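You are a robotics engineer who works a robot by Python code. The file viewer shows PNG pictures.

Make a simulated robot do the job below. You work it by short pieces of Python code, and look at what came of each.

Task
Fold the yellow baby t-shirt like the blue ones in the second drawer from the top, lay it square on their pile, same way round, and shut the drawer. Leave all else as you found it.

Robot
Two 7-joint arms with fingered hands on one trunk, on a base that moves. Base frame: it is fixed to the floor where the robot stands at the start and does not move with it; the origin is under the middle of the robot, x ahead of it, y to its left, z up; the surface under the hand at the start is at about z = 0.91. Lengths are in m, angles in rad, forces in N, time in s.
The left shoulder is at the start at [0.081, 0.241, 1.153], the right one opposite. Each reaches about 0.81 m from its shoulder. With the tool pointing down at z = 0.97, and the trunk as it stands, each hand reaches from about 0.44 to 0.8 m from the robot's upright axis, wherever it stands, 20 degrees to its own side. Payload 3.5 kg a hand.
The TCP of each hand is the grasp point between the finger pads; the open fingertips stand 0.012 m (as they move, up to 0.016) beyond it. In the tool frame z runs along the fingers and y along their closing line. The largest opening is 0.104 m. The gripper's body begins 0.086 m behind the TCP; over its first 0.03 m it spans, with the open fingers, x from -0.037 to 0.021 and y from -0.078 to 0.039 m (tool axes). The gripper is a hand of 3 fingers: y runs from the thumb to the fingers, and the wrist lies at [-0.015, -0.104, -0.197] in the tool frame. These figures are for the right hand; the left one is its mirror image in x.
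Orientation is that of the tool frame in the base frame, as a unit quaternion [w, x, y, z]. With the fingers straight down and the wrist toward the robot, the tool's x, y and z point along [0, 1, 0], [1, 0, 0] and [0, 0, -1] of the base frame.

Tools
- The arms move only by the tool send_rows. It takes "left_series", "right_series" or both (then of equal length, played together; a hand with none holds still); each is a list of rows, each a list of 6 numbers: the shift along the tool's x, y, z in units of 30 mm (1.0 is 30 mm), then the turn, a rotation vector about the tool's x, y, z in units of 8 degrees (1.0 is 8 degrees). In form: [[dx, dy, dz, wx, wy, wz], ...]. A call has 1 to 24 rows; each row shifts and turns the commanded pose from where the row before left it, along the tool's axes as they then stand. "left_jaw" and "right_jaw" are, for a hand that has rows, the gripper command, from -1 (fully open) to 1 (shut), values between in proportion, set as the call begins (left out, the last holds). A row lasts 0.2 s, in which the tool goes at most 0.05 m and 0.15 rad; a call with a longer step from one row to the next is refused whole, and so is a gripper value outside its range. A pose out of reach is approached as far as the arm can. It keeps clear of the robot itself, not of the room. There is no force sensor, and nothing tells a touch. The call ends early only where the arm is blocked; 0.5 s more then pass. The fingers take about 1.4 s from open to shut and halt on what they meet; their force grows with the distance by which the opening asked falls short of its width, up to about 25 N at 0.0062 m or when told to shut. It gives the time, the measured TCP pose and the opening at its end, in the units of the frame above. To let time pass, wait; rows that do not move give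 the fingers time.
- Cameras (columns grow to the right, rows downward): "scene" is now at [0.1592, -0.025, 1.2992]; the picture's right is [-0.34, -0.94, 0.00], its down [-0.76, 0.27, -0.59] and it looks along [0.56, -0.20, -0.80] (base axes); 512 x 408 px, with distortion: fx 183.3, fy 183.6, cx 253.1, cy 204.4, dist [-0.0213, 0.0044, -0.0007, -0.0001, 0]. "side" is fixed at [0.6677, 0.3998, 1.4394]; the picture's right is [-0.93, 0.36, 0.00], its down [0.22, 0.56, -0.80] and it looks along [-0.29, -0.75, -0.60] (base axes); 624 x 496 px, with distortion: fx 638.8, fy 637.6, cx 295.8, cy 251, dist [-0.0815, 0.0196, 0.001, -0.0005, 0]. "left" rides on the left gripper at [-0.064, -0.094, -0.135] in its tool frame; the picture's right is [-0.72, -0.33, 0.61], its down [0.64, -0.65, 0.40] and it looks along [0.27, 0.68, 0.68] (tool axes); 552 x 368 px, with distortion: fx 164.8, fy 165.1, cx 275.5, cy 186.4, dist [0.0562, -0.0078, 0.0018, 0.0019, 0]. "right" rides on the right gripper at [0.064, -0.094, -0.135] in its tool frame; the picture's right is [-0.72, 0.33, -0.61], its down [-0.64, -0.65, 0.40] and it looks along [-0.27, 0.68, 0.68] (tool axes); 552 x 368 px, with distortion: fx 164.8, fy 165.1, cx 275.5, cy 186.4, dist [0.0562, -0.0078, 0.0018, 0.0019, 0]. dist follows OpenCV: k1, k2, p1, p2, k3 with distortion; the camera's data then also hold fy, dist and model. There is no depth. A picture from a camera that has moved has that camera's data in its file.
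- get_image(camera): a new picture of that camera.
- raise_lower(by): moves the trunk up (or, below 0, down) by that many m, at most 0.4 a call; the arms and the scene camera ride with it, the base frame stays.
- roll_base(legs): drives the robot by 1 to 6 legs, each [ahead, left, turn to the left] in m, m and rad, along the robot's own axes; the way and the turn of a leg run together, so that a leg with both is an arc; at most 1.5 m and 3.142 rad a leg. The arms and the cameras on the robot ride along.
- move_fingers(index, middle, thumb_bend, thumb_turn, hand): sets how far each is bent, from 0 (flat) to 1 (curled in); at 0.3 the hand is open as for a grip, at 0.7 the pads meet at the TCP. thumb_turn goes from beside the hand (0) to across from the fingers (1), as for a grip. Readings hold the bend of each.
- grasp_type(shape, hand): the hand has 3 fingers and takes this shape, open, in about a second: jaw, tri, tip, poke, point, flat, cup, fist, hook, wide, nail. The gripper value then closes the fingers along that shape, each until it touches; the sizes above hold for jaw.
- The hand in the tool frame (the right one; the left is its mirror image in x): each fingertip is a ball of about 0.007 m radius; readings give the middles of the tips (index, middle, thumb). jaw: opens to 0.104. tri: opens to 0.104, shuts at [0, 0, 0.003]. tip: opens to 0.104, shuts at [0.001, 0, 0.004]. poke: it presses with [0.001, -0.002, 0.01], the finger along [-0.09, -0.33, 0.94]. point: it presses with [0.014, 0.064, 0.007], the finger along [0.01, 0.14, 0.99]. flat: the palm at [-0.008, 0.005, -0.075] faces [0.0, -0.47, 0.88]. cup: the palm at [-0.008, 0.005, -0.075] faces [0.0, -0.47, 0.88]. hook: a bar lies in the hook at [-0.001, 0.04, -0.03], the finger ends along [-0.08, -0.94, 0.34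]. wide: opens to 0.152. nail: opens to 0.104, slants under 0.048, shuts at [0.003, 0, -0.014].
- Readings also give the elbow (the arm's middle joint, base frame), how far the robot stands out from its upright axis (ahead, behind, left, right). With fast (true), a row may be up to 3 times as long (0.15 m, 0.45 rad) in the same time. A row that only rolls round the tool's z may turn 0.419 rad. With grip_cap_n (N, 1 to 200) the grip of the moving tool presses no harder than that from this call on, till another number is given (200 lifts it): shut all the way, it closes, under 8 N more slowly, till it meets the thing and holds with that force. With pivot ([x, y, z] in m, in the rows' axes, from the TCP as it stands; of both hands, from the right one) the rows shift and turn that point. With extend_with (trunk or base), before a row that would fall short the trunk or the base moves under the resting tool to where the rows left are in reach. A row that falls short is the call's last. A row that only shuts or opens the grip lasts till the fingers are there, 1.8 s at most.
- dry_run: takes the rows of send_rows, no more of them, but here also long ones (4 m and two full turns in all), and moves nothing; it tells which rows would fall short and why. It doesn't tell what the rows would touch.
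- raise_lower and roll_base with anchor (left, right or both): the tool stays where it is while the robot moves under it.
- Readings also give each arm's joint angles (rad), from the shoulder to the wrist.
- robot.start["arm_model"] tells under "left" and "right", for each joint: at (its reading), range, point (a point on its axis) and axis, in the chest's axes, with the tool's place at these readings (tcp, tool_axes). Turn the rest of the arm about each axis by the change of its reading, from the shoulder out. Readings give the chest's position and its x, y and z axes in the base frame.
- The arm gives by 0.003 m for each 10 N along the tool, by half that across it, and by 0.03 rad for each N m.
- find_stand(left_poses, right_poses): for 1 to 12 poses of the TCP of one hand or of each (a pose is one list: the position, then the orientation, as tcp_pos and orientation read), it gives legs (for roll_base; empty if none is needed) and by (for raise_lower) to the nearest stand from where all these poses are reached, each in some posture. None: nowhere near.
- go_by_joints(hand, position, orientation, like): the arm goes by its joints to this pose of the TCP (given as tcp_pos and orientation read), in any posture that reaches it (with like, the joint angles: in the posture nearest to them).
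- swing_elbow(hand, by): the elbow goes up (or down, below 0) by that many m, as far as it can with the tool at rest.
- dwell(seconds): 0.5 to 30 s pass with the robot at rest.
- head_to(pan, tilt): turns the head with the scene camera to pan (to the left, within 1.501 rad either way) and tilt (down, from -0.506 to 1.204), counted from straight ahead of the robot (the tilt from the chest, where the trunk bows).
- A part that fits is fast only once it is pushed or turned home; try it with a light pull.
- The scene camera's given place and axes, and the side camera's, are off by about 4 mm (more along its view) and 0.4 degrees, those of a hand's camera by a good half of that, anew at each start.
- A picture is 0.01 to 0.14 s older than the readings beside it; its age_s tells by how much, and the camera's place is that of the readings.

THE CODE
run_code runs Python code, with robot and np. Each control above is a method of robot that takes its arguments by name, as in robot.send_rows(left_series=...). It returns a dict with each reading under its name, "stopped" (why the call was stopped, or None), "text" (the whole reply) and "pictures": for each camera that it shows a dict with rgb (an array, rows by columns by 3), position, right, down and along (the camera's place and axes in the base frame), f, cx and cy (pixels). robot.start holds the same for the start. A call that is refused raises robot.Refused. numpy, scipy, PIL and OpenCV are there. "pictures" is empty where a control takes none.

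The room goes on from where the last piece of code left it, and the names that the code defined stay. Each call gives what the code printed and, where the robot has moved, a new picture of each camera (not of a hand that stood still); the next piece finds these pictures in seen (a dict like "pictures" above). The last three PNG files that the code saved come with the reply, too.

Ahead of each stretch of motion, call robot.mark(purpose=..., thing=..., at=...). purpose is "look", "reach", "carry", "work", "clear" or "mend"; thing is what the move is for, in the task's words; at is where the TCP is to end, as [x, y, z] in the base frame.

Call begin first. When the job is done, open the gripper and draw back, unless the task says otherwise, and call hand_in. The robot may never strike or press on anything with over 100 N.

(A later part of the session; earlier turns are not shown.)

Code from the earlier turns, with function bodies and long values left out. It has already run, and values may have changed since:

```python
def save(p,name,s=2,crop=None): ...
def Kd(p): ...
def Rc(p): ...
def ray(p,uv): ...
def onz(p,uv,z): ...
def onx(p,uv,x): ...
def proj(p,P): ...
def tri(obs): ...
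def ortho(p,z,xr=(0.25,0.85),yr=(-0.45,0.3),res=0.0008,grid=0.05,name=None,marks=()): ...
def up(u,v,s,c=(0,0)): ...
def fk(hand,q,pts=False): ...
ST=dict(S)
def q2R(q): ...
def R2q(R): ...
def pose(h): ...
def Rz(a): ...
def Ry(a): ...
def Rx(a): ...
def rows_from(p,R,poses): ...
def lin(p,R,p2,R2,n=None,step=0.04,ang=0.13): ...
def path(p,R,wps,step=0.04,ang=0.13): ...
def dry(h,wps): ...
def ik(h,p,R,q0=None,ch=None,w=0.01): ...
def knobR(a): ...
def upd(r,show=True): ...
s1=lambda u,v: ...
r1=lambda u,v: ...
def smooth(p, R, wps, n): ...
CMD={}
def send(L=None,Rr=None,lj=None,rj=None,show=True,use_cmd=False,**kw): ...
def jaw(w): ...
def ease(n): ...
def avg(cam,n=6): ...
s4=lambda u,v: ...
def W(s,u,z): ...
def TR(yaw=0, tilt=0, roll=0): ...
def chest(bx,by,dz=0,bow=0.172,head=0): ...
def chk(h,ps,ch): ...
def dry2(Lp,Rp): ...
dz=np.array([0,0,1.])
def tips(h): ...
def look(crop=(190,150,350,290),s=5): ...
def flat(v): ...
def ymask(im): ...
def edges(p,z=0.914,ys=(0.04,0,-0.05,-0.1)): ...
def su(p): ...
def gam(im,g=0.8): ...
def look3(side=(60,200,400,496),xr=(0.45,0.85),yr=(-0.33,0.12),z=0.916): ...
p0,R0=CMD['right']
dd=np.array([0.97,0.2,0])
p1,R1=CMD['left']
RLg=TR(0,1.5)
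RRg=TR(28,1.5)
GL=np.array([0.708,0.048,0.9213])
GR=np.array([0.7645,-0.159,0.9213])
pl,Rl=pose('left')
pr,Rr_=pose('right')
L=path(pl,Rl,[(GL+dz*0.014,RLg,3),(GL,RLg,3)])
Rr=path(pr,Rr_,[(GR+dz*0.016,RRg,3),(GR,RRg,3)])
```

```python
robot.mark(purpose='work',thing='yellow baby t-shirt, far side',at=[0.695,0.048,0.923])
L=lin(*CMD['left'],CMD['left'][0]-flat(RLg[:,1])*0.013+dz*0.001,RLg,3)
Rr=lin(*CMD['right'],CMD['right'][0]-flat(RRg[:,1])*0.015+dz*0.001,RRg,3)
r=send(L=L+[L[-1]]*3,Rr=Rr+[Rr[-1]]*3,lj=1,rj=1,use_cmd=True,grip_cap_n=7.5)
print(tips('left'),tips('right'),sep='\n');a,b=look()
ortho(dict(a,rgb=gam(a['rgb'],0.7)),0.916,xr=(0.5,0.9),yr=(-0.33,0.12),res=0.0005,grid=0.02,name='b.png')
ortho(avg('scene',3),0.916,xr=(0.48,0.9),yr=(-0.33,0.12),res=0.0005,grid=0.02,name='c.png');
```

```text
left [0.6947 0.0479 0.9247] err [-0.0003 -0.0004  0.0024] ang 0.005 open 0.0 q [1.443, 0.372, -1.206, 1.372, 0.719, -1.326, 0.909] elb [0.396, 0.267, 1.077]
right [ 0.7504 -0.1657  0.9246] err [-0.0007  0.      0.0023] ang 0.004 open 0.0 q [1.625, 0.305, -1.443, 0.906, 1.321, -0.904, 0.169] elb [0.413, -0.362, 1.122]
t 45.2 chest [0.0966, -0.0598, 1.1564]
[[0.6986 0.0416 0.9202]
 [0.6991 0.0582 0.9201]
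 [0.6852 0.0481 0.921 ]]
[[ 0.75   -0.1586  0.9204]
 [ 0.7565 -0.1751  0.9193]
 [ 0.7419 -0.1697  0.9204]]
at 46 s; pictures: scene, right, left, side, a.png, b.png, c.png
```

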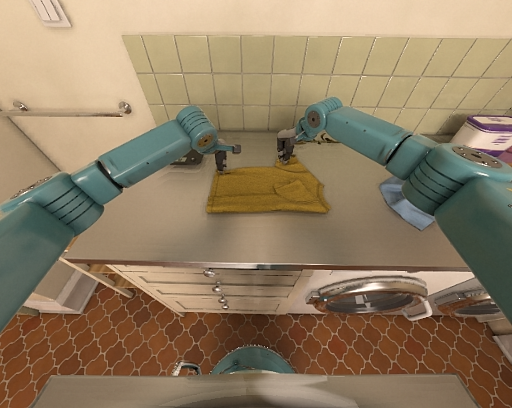

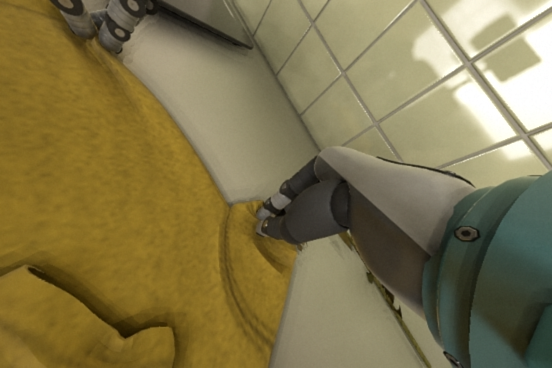

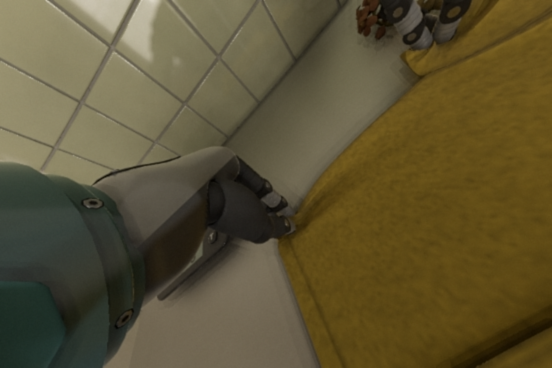

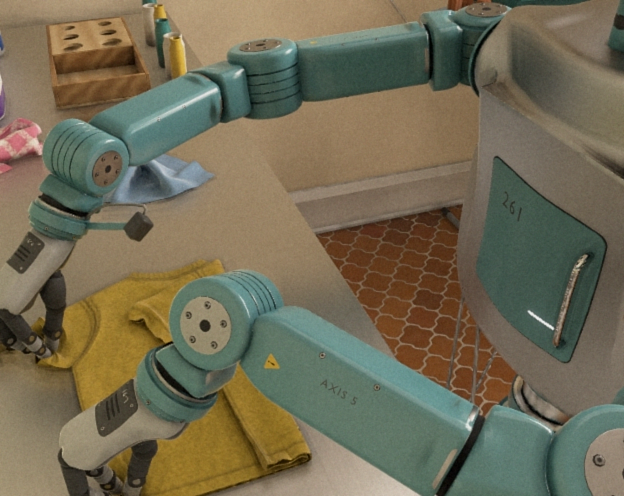

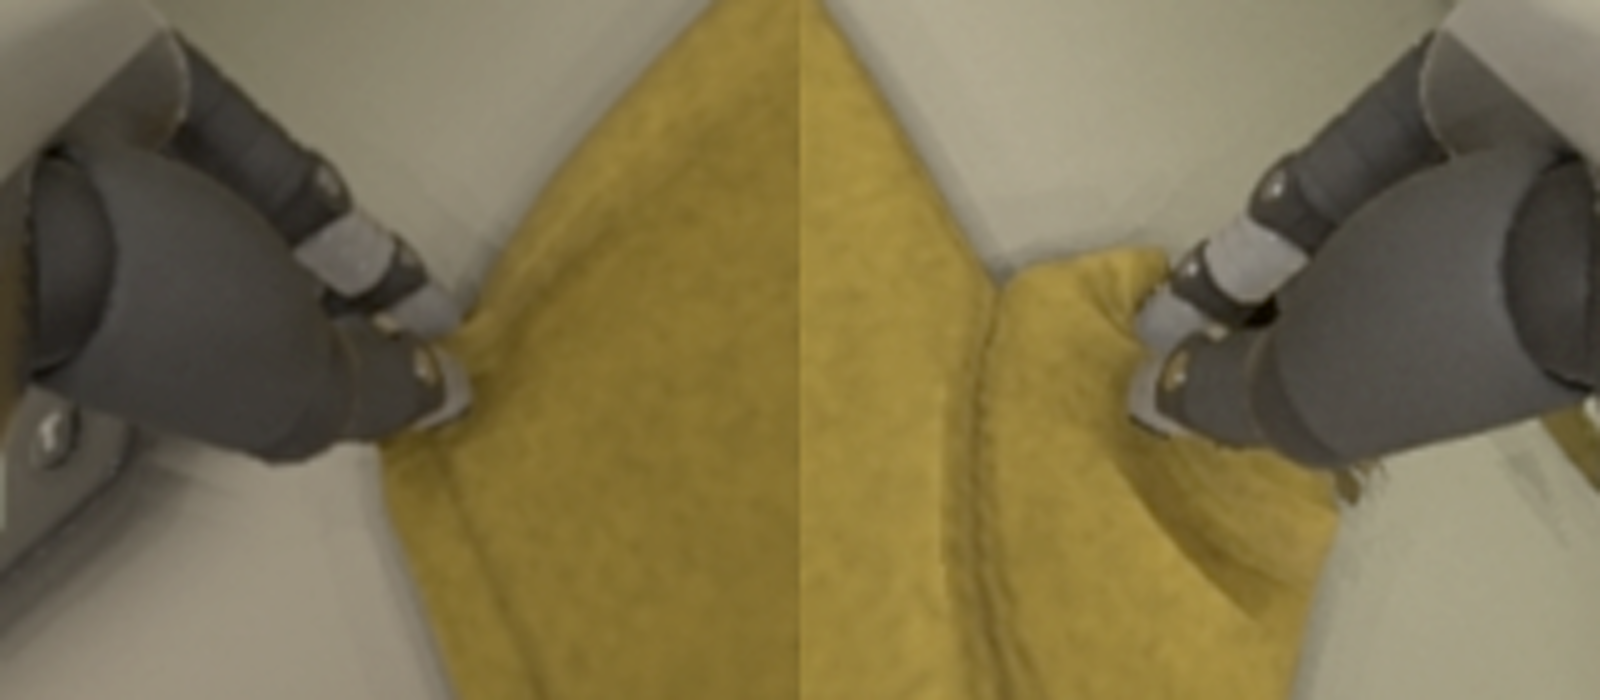

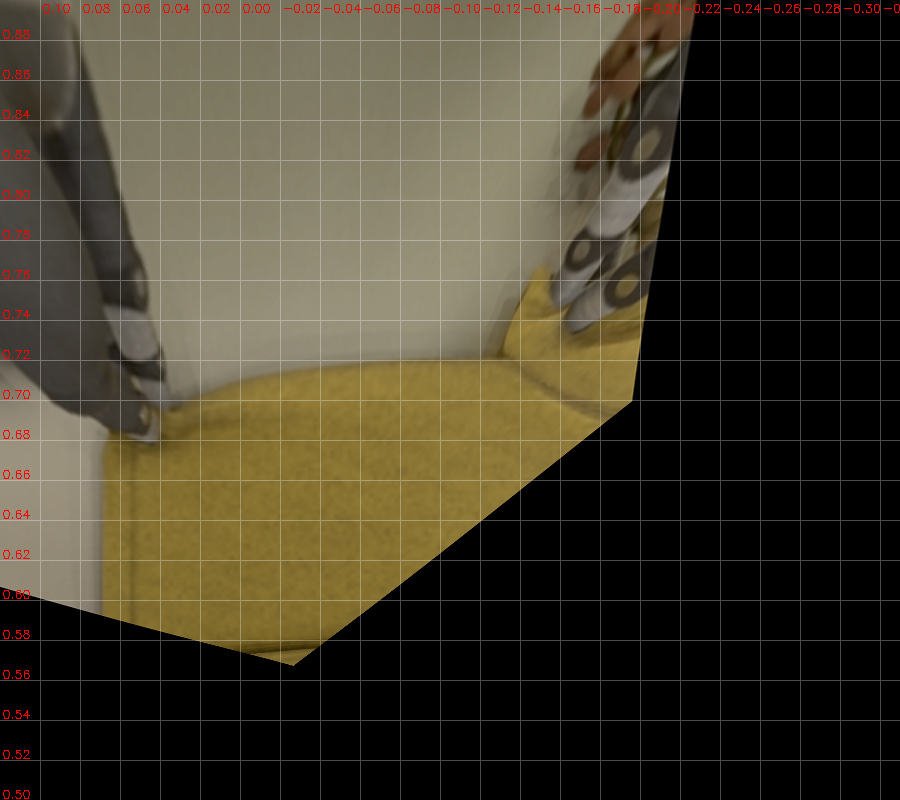

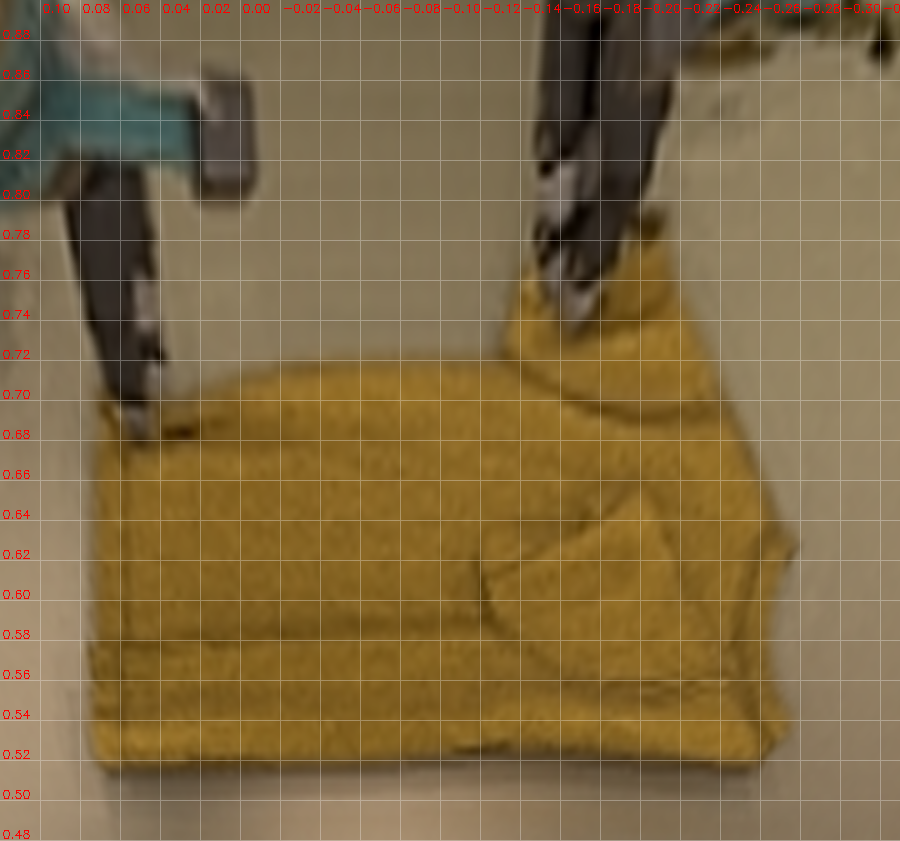

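```python
robot.mark(purpose='work',thing='yellow baby t-shirt, far side',at=[0.632,0.048,0.935])
L=smooth(*CMD['left'],[([0.690,0.048,0.937],TR(0,4)),([0.668,0.048,0.951],TR(0,13)),([0.648,0.048,0.947],TR(0,22)),([0.633,0.048,0.935],TR(0,28))],14)
Rr=smooth(*CMD['right'],[([0.734,-0.166,0.962],TR(20,4)),([0.670,-0.165,0.997],TR(4,13)),([0.617,-0.163,0.976],TR(-8,22)),([0.587,-0.162,0.943],TR(-16,28))],14)
print(dry2(L,Rr)[:100])
r=send(L=L,Rr=Rr,use_cmd=True,grip_cap_n=20)
P11=look3(side=(0,200,340,496),xr=(0.48,0.90))
```

```text
every row is in reach
left fingertips at the last pose, as now bent (base frame): [[0.639, 0.041, 0.
left [0.6328 0.048  0.9349] err [-0.0002  0.     -0.0001] ang 0.002 open 0.0 q [1.25, 0.597, -1.314, 1.993, 0.094, -1.375, 1.328] elb [0.352, 0.329, 1.034]
right [ 0.5866 -0.1622  0.9442] err [-0.0004 -0.0002  0.0012] ang 0.006 open 0.0 q [1.604, 0.429, -1.726, 2.059, 0.286, -1.866, 1.861] elb [0.401, -0.398, 1.109]
t 48.9 chest [0.0972, -0.0596, 1.1566]
at 49 s; pictures: scene, right, left, side, a.png, b.png, c.png
```

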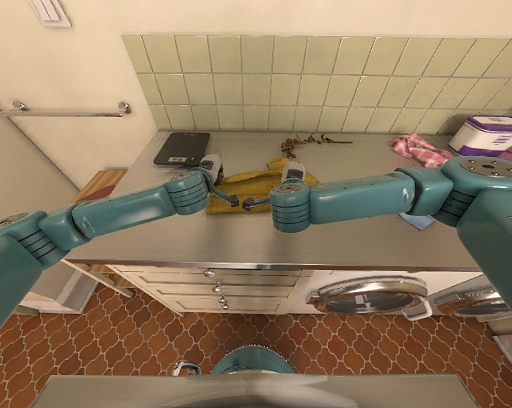

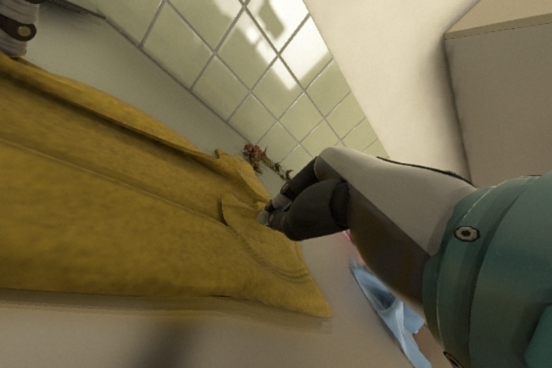

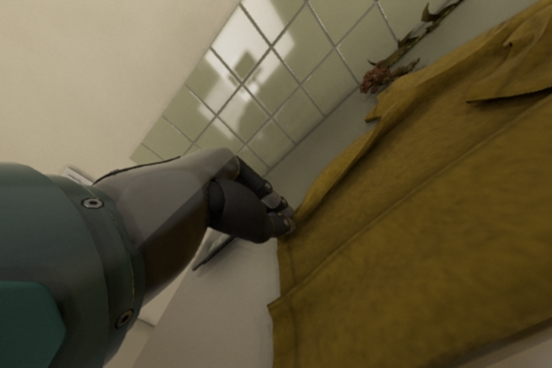

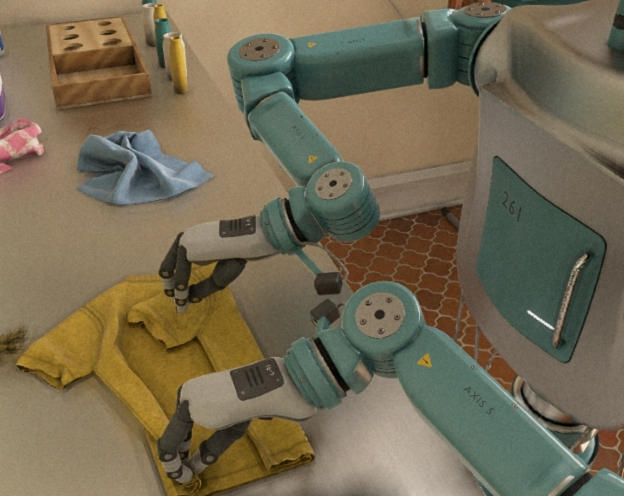

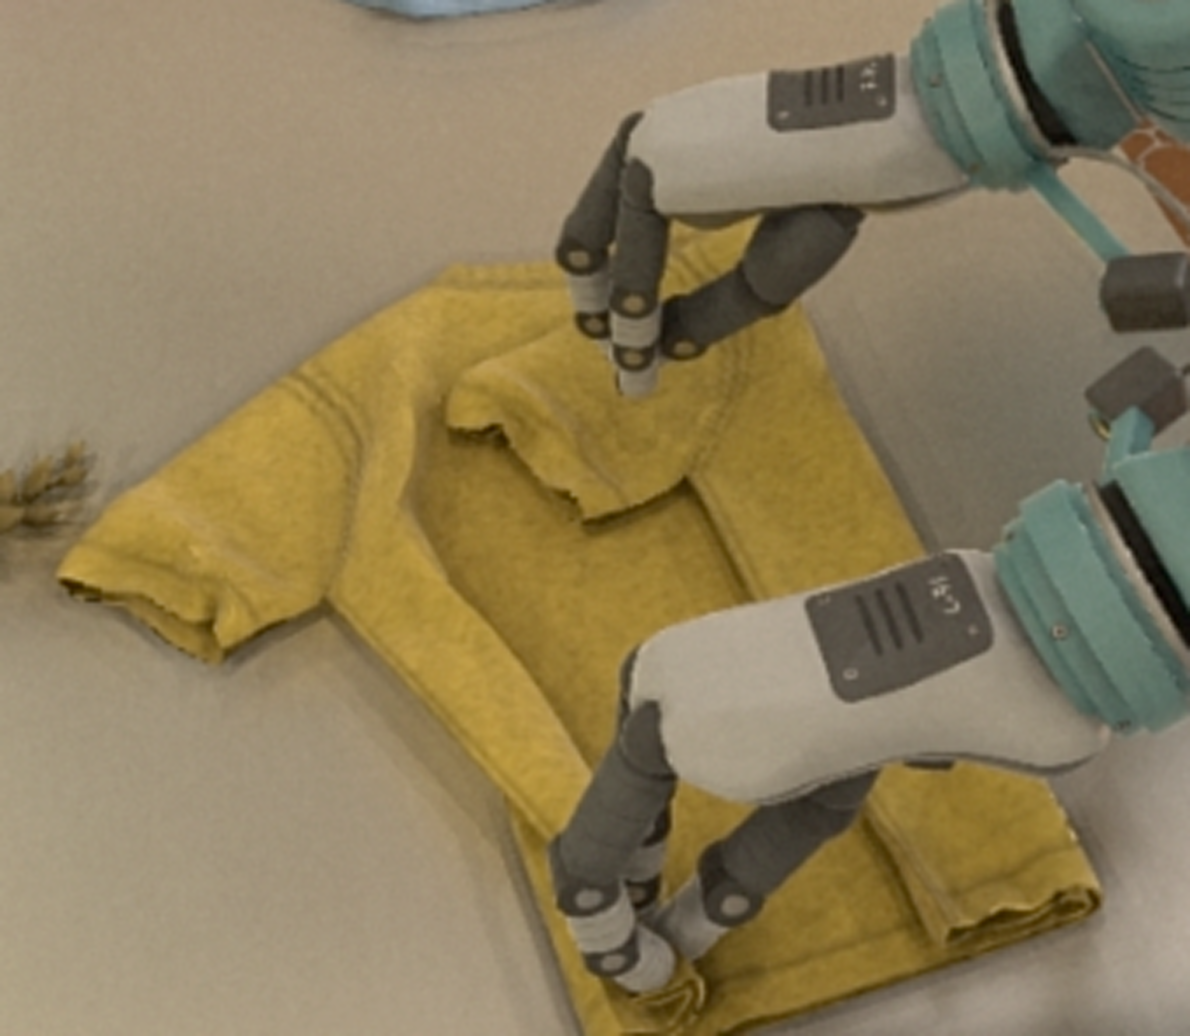

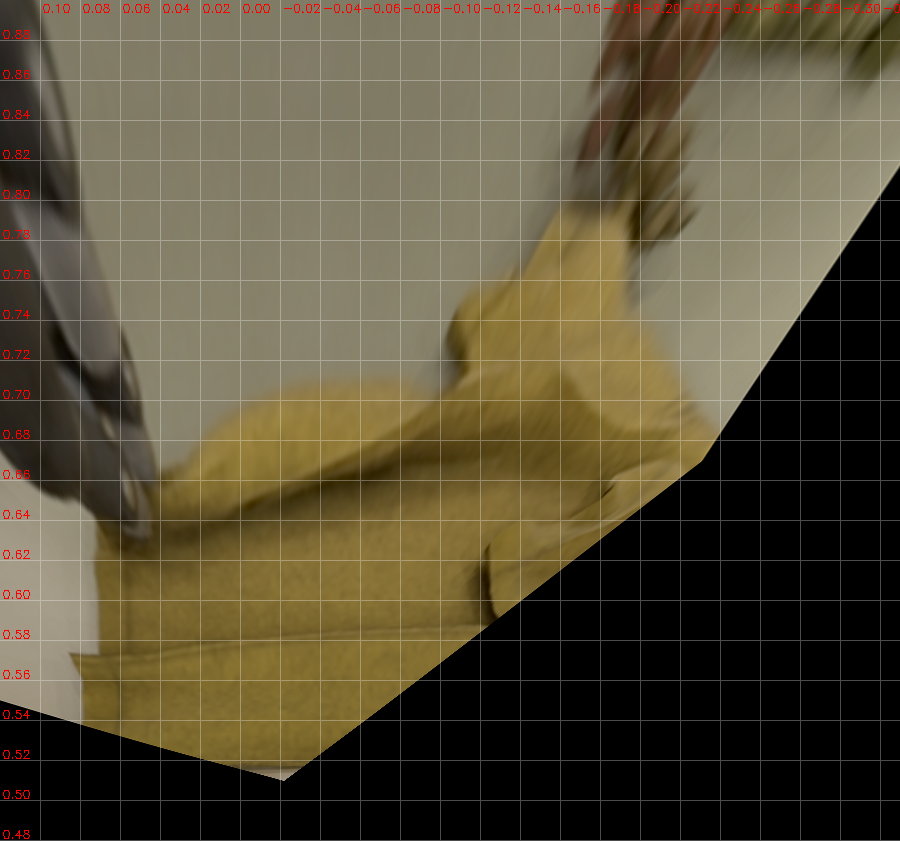

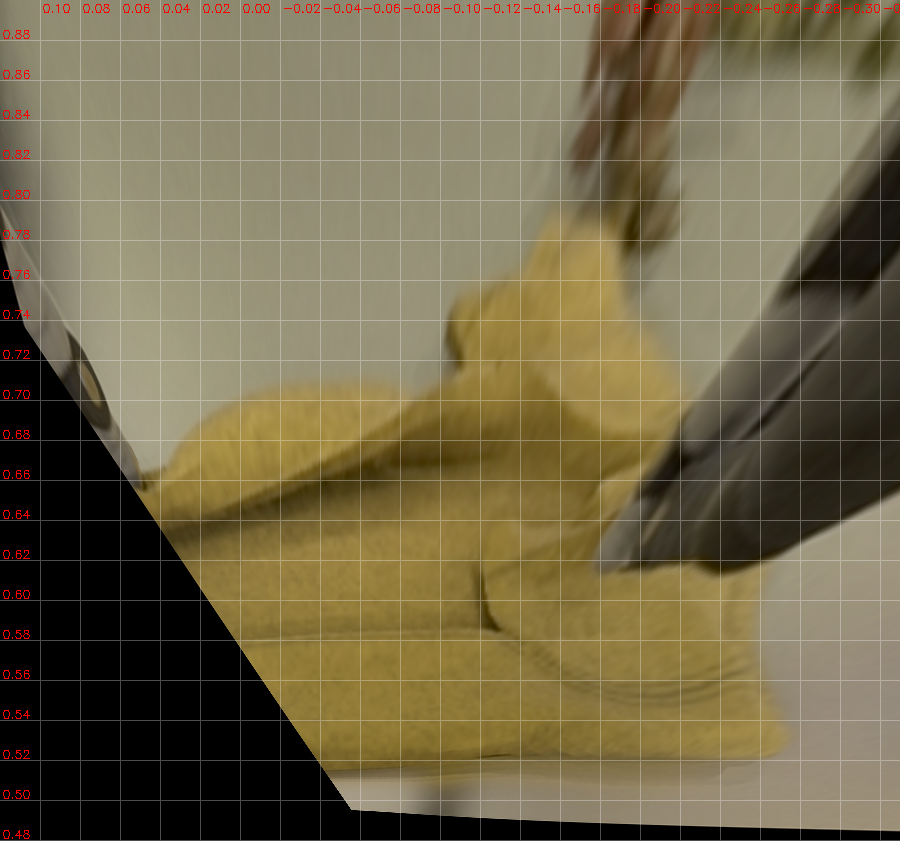

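```python
ortho(dict(P11['side'],rgb=gam(P11['side']['rgb'])),0.915,xr=(0.48,0.84),yr=(-0.33,0.12),res=0.0004,grid=0.02,name='a.png')
save(gam(P11['side']['rgb']),'b.png',8,(0,270,160,430))
save(gam(P11['scene']['rgb']),'c.png',9,(195,125,335,225))
sp=lambda u,v:(P11['side'],up(u,v,3.5,(0,200)))
for a in[(57,578),(215,663),(328,600),(278,378),(445,270)]: print(onz(*sp(*a),0.915))
```

```text
[ 0.786 -0.165  0.915]
[ 0.7409 -0.1107  0.915 ]
[ 0.7047 -0.1249  0.915 ]
[ 0.7085 -0.2378  0.915 ]
[ 0.6432 -0.2772  0.915 ]
at 49 s; pictures: a.png, b.png, c.png
```

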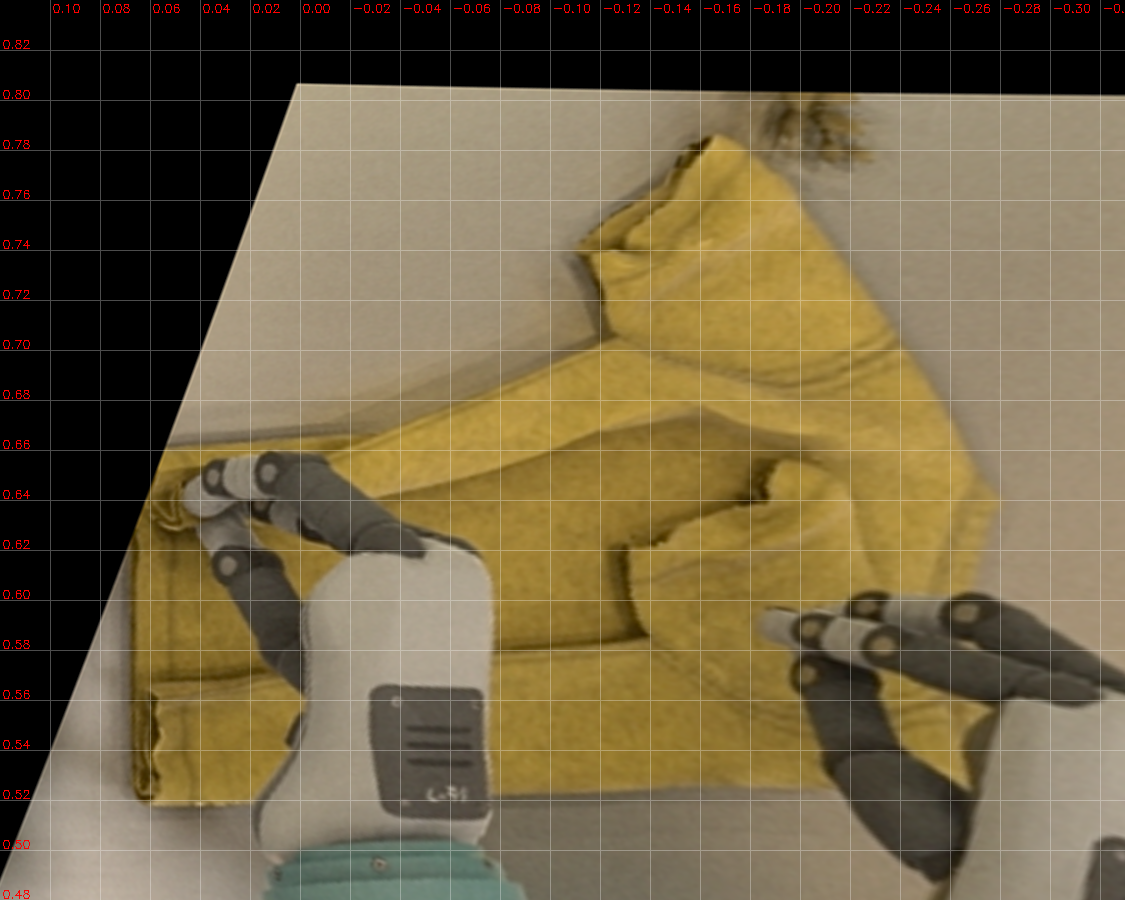

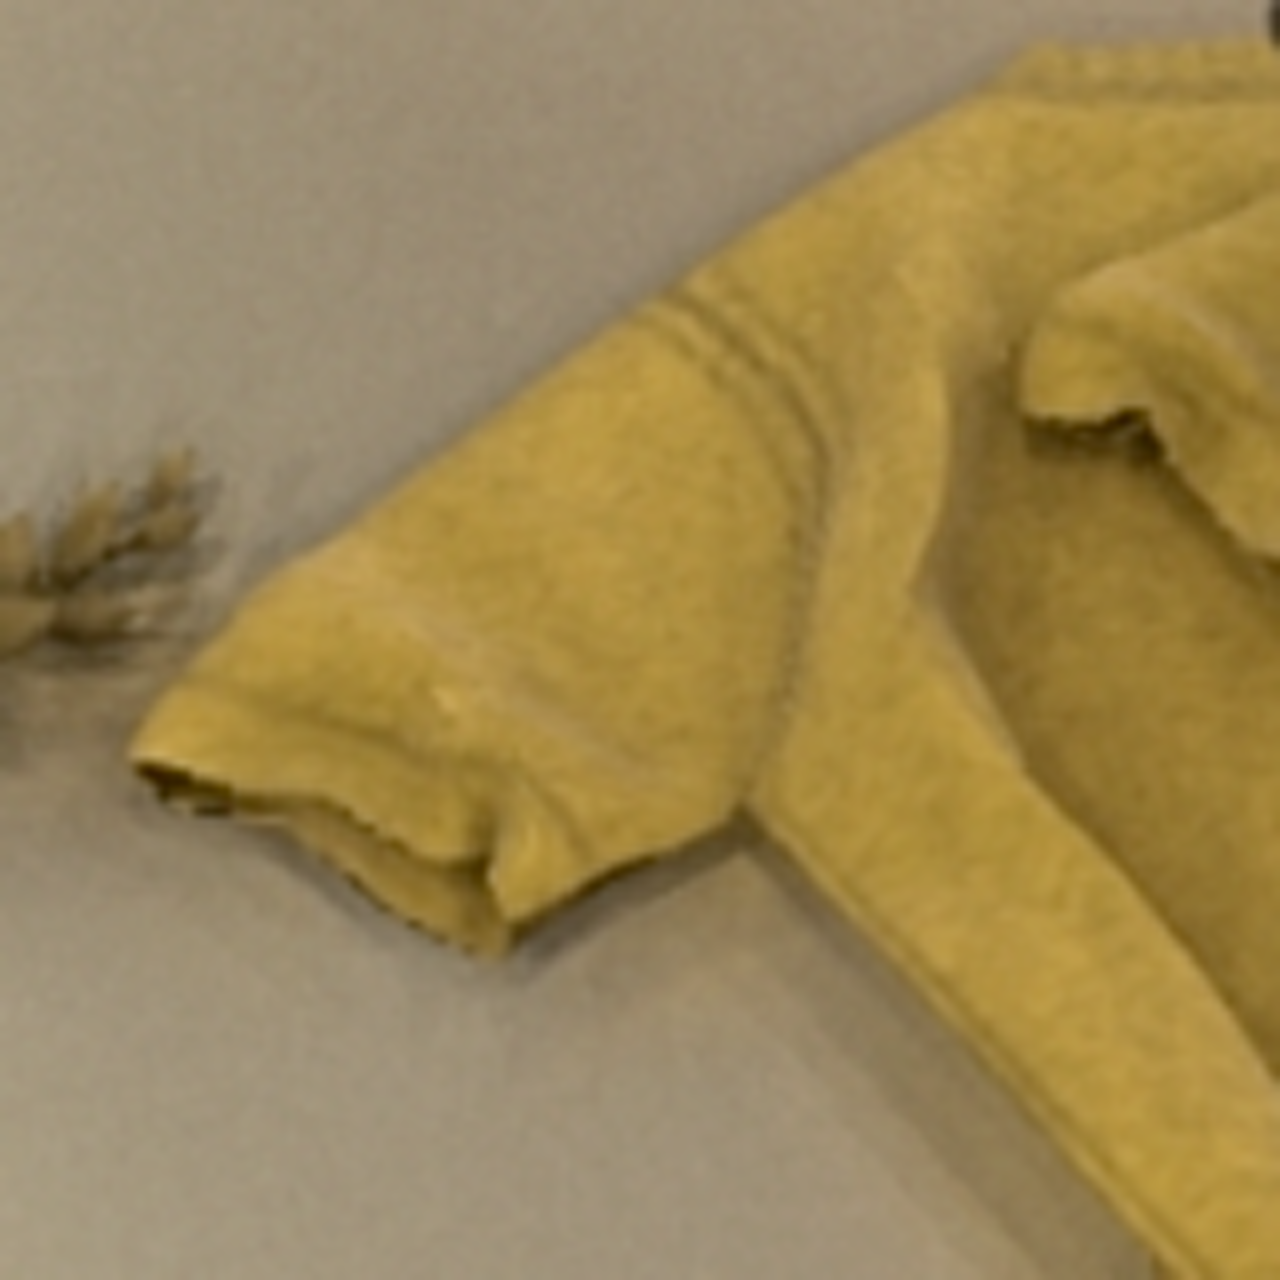

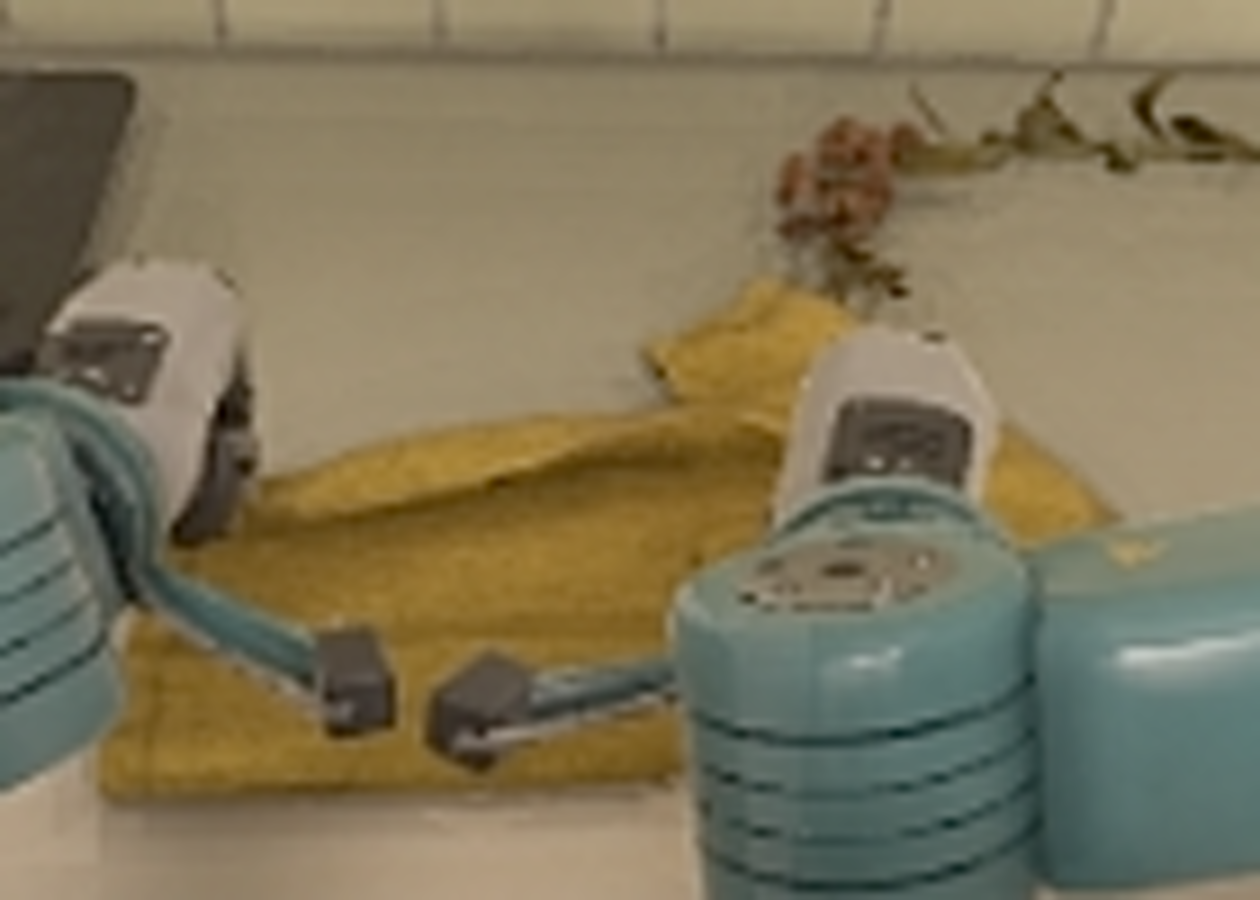

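```python
RRg=TR(36,1.0)
GR=np.array([0.7435,-0.158,0.9215])
robot.mark(purpose='mend',thing='yellow baby t-shirt, far sleeve',at=list(GR))
pr,Rr_=pose('right')
Rr=smooth(pr,Rr_,[([0.65,-0.165,0.972],TR(6,15)),(GR+dz*0.028,RRg)],None)
Rr+=lin(*Rr[-1],GR,RRg,4)
print(dry2(None,Rr)[:100])
r=send(Rr=Rr,rj=jaw(0.040))
print(tips('right'),ST['right_fingertips'],sep='\n');look();
save(gam(avg('side',3)['rgb']),'b.png',7,(0,270,160,430))
```

```text
every row is in reach
right fingertips at the last pose, as now bent (base frame): [[0.74, -0.153, 0
right [ 0.7441 -0.1579  0.9232] err [0.0006 0.0001 0.0017] ang 0.007 open 0.0393 q [1.658, 0.291, -1.51, 0.855, 1.518, -0.885, -0.044] elb [0.415, -0.358, 1.128]
t 52.4 chest [0.0972, -0.0597, 1.1554]
[[ 0.763  -0.1378  0.9188]
 [ 0.7733 -0.1515  0.9199]
 [ 0.7209 -0.174   0.9194]]
[[0.0058, 0.0269, 0.0049], [-0.0113, 0.0276, 0.0037], [-0.0002, -0.0283, 0.0033]]
at 52 s; pictures: scene, right, side, a.png, b.png
```

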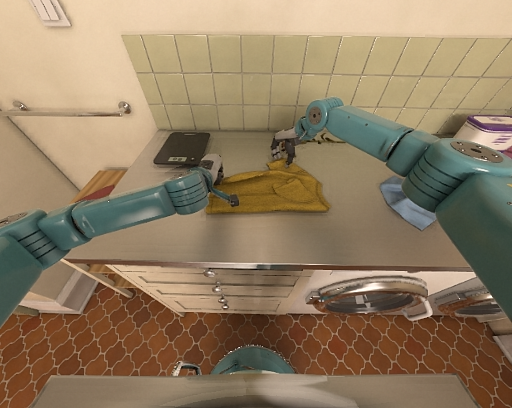

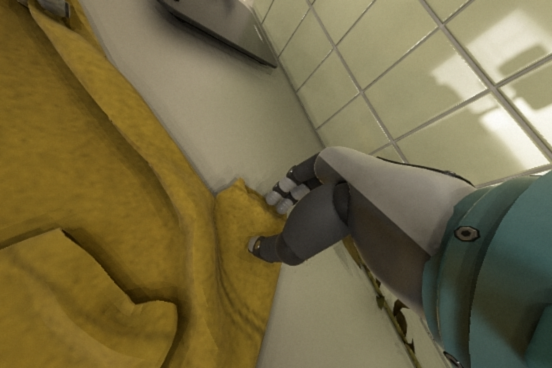

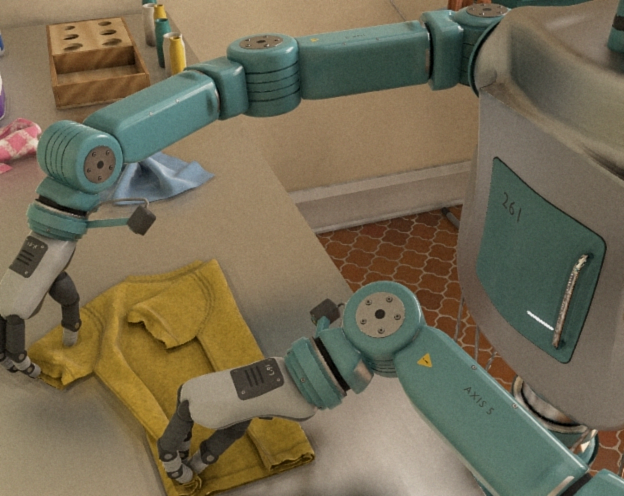

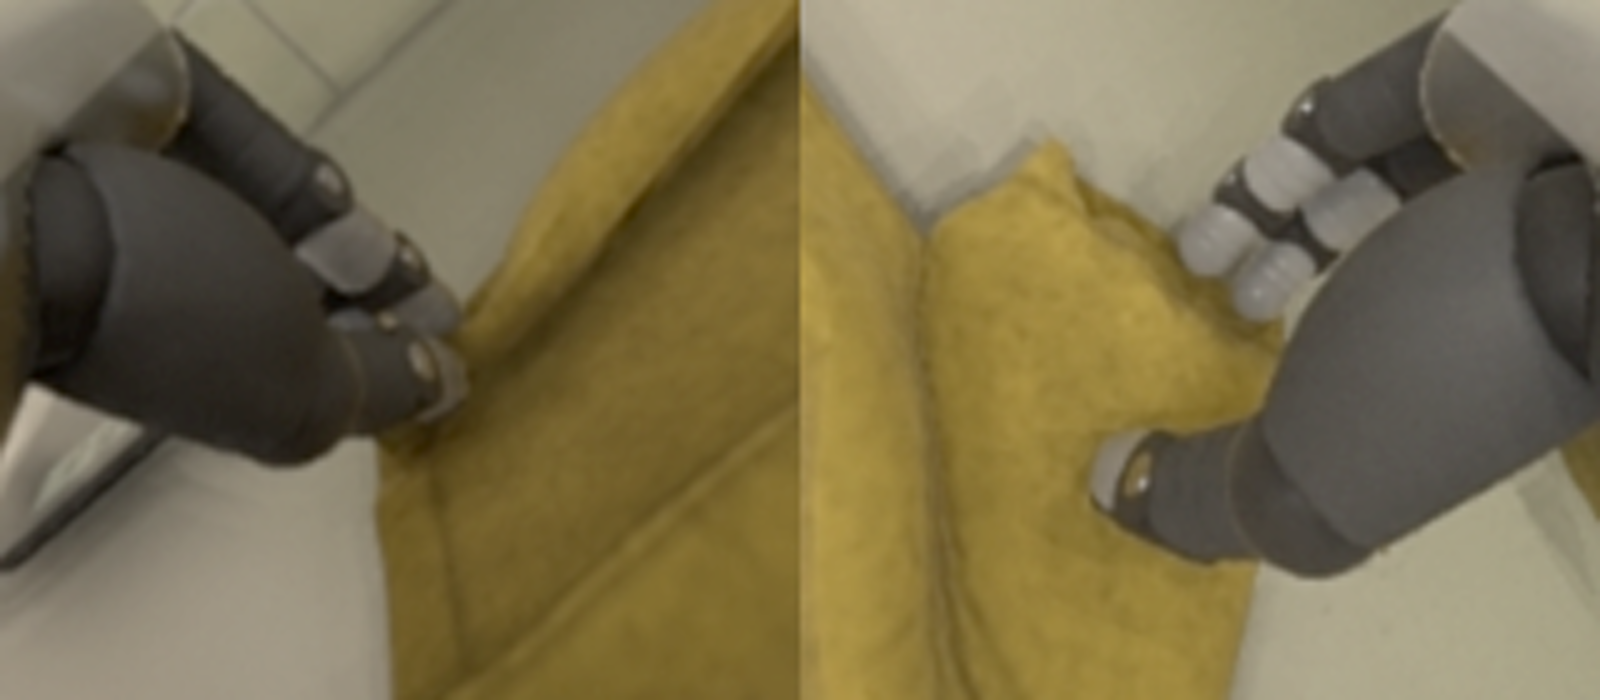

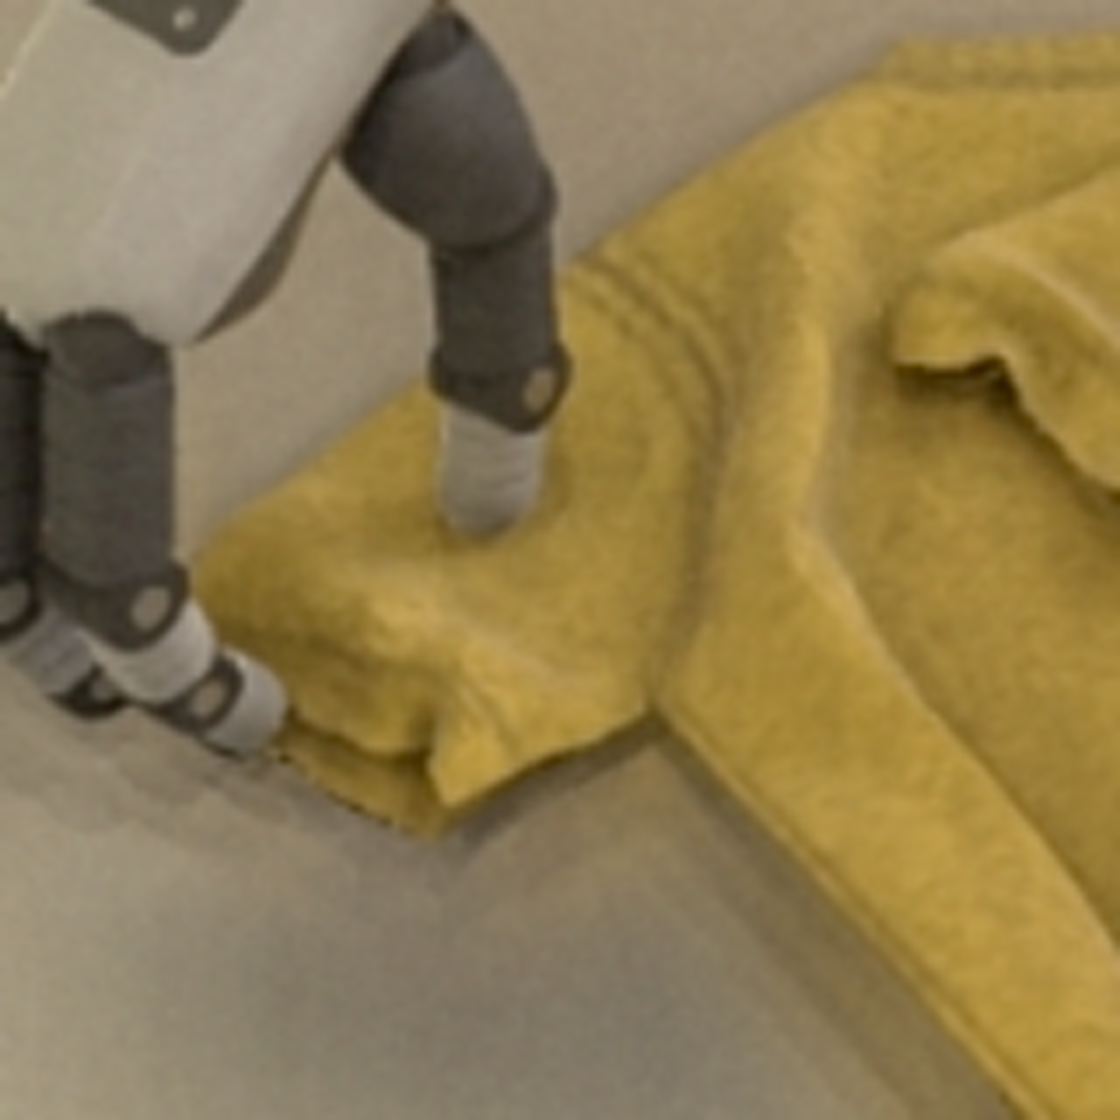

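```python
Rr=lin(*CMD['right'],CMD['right'][0]-flat(RRg[:,1])*0.007+dz*0.0005,RRg,4)
r=send(Rr=Rr+[Rr[-1]]*3,rj=1,use_cmd=True,grip_cap_n=7.5)
print(ST['right_fingertips'])
r=send(Rr=[CMD['right']]*2,rj=1,use_cmd=True,grip_cap_n=25,show=False)
print(ST['right_fingertips'],ST['right_opening'])
Rr=smooth(*CMD['right'],[([0.735,-0.165,0.945],TR(30,2)),([0.712,-0.172,0.978],TR(20,6))],7)
L=smooth(*CMD['left'],[([0.648,0.049,0.946],TR(0,22)),([0.661,0.050,0.949],TR(0,16))],7)
r=send(L=L,Rr=Rr,use_cmd=True);look()
save(gam(avg('side',3)['rgb']),'b.png',4,(0,220,280,496))
```

```text
right [ 0.7386 -0.1613  0.924 ] err [0.0009 0.0007 0.002 ] ang 0.005 open 0.0 q [1.658, 0.326, -1.515, 0.916, 1.501, -0.883, -0.009] elb [0.413, -0.368, 1.128]
t 54.3 chest [0.0971, -0.0596, 1.1553]
[[0.007, 0.0046, 0.0046], [-0.011, 0.0033, 0.005], [-0.0004, -0.0116, 0.0047]]
[[0.0071, 0.0031, 0.0033], [-0.0102, 0.0017, 0.0036], [0.0, -0.01, 0.0038]] 0.0
left [0.6606 0.0496 0.9491] err [-0.0004 -0.0004  0.0001] ang 0.003 open 0.0 q [1.381, 0.532, -1.25, 1.789, 0.447, -1.36, 1.161] elb [0.374, 0.312, 1.065]
right [ 0.7125 -0.1725  0.977 ] err [ 0.0005 -0.0005 -0.001 ] ang 0.007 open 0.0 q [1.803, 0.501, -1.637, 1.356, 1.19, -0.922, 0.686] elb [0.397, -0.419, 1.168]
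t 56.9 chest [0.0972, -0.0597, 1.1565]
at 57 s; pictures: scene, right, left, side, a.png, b.png
```

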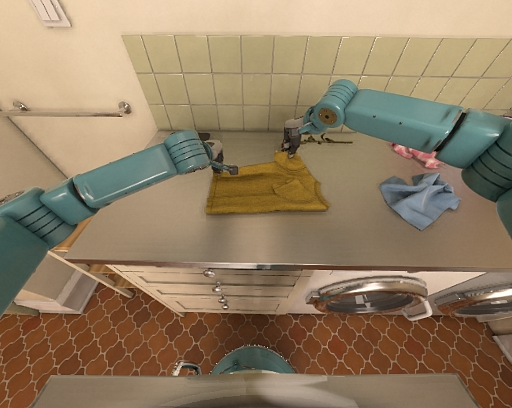

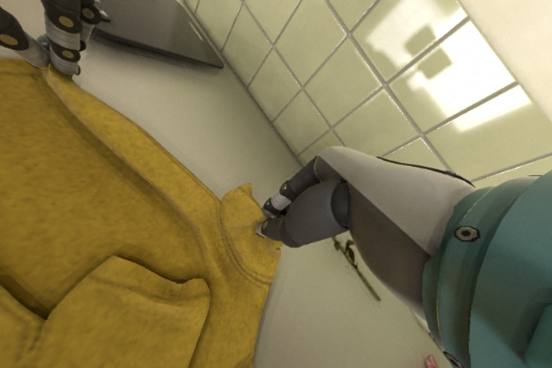

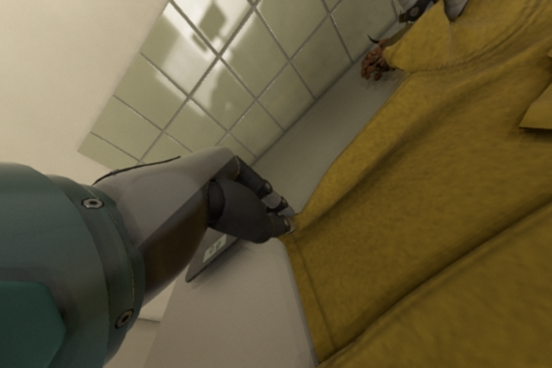

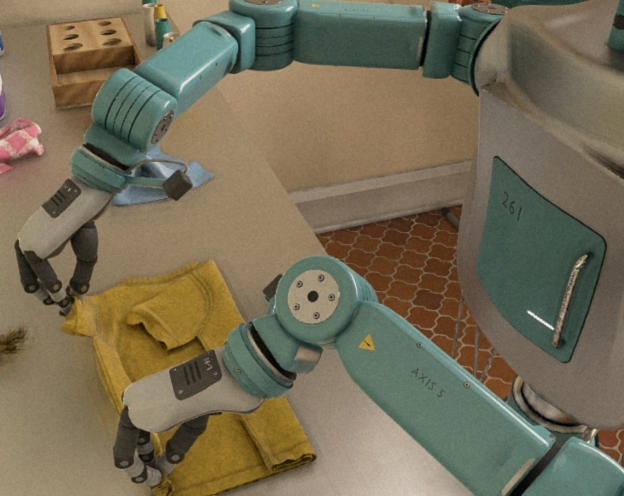

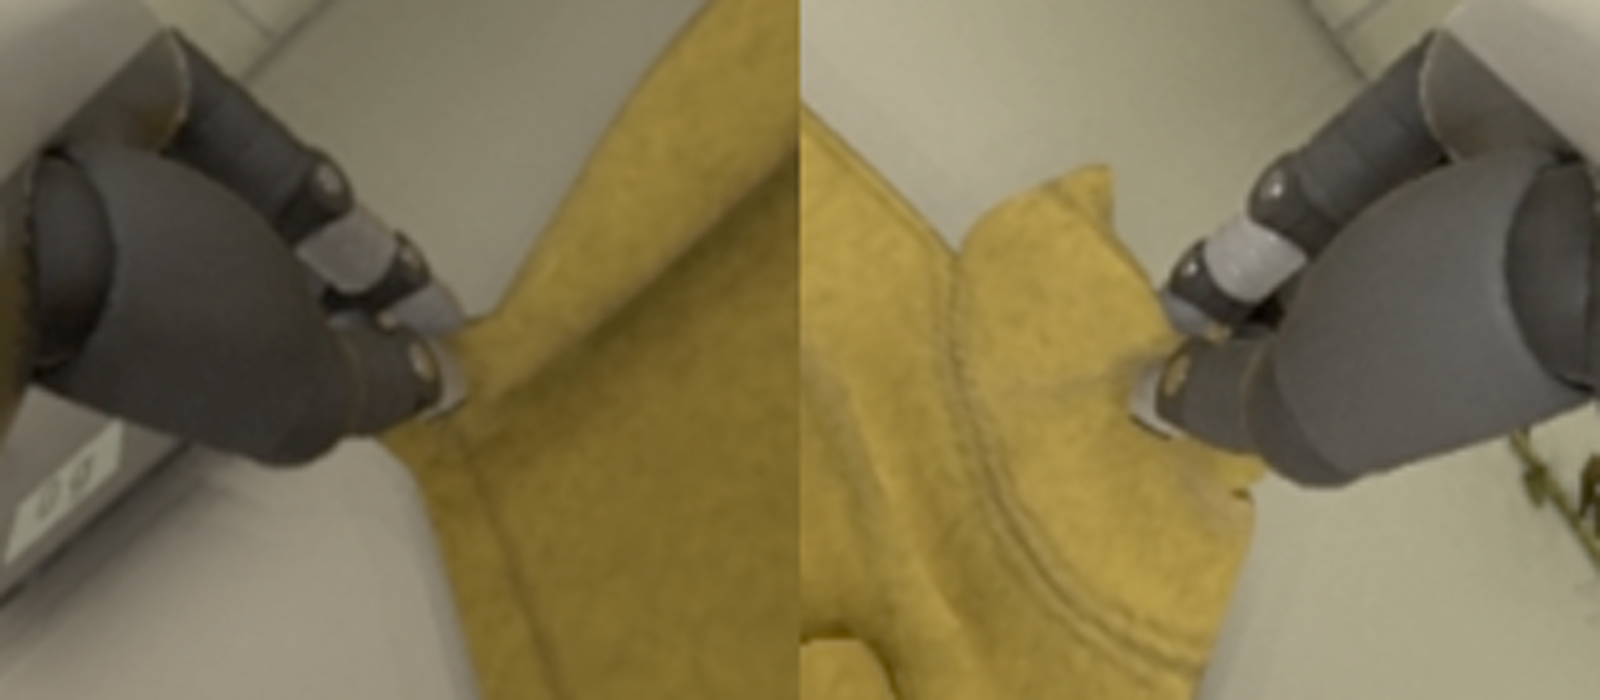

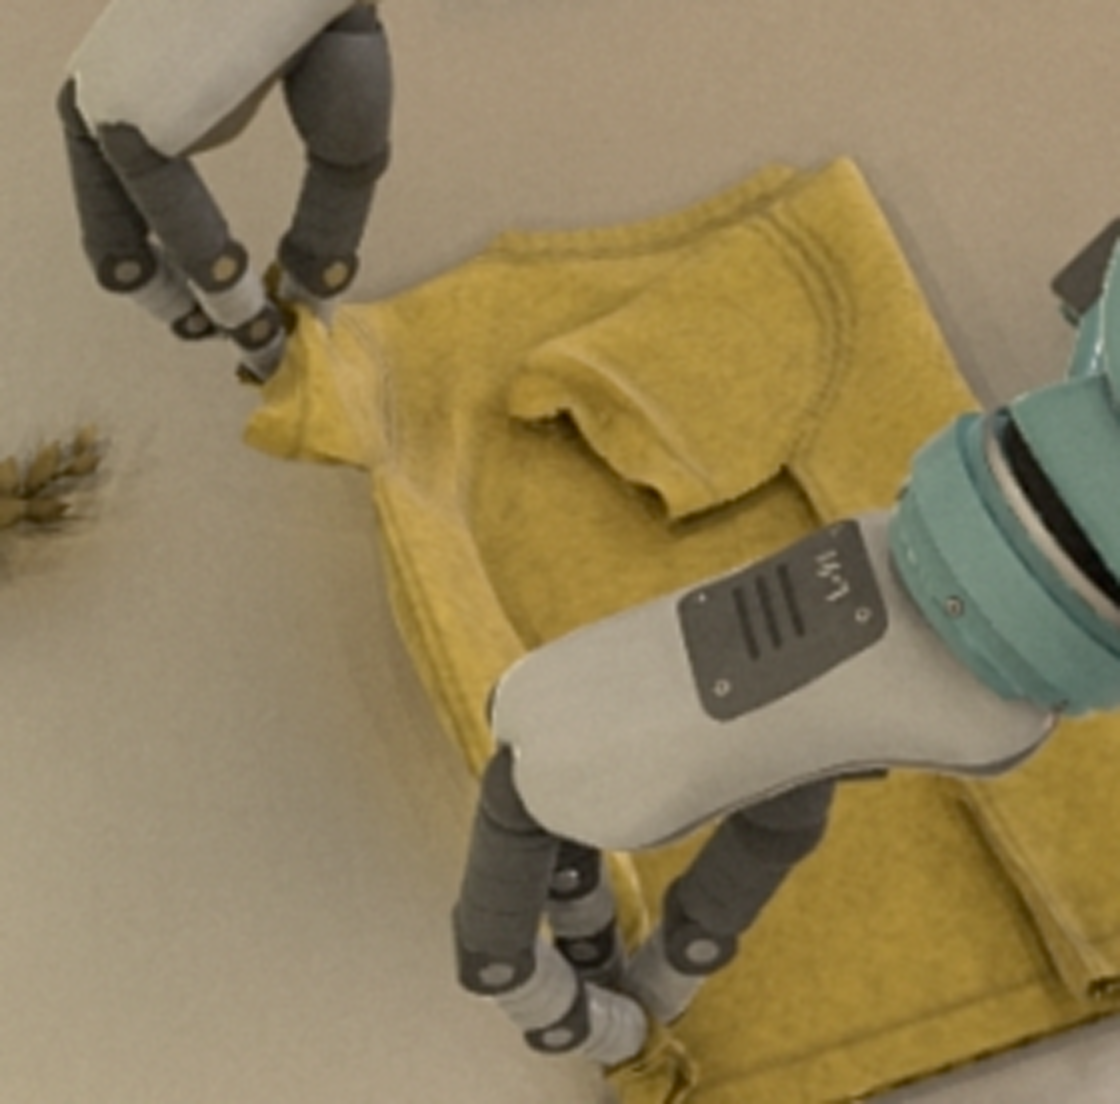

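```python
robot.mark(purpose='work',thing='yellow baby t-shirt, far side',at=[0.60,-0.178,0.945])
Rr=smooth(*CMD['right'],[([0.668,-0.179,0.992],TR(6,12)),([0.628,-0.180,0.978],TR(-4,20)),([0.600,-0.180,0.946],TR(-10,26))],11)
L=smooth(*CMD['left'],[([0.655,0.051,0.951],TR(0,19)),([0.643,0.051,0.946],TR(0,24)),([0.631,0.050,0.935],TR(0,28))],11)
r=send(L=L,Rr=Rr,use_cmd=True)
P12=look3(side=(0,200,340,496),xr=(0.48,0.80))
ortho(dict(P12['side'],rgb=gam(P12['side']['rgb'])),0.917,xr=(0.48,0.80),yr=(-0.33,0.12),res=0.0004,grid=0.02,name='b.png');
```

```text
left [0.6304 0.05   0.9349] err [-0.0006  0.     -0.0001] ang 0.003 open 0.0 q [1.251, 0.609, -1.314, 2.011, 0.098, -1.379, 1.33] elb [0.351, 0.332, 1.034]
right [ 0.6001 -0.1801  0.9452] err [ 0.0001 -0.0001 -0.0008] ang 0.007 open 0.0 q [1.733, 0.543, -1.822, 2.089, 0.372, -1.641, 1.854] elb [0.392, -0.43, 1.142]
t 59.9 chest [0.0977, -0.0597, 1.1553]
at 60 s; pictures: scene, right, left, side, a.png, c.png, b.png
```

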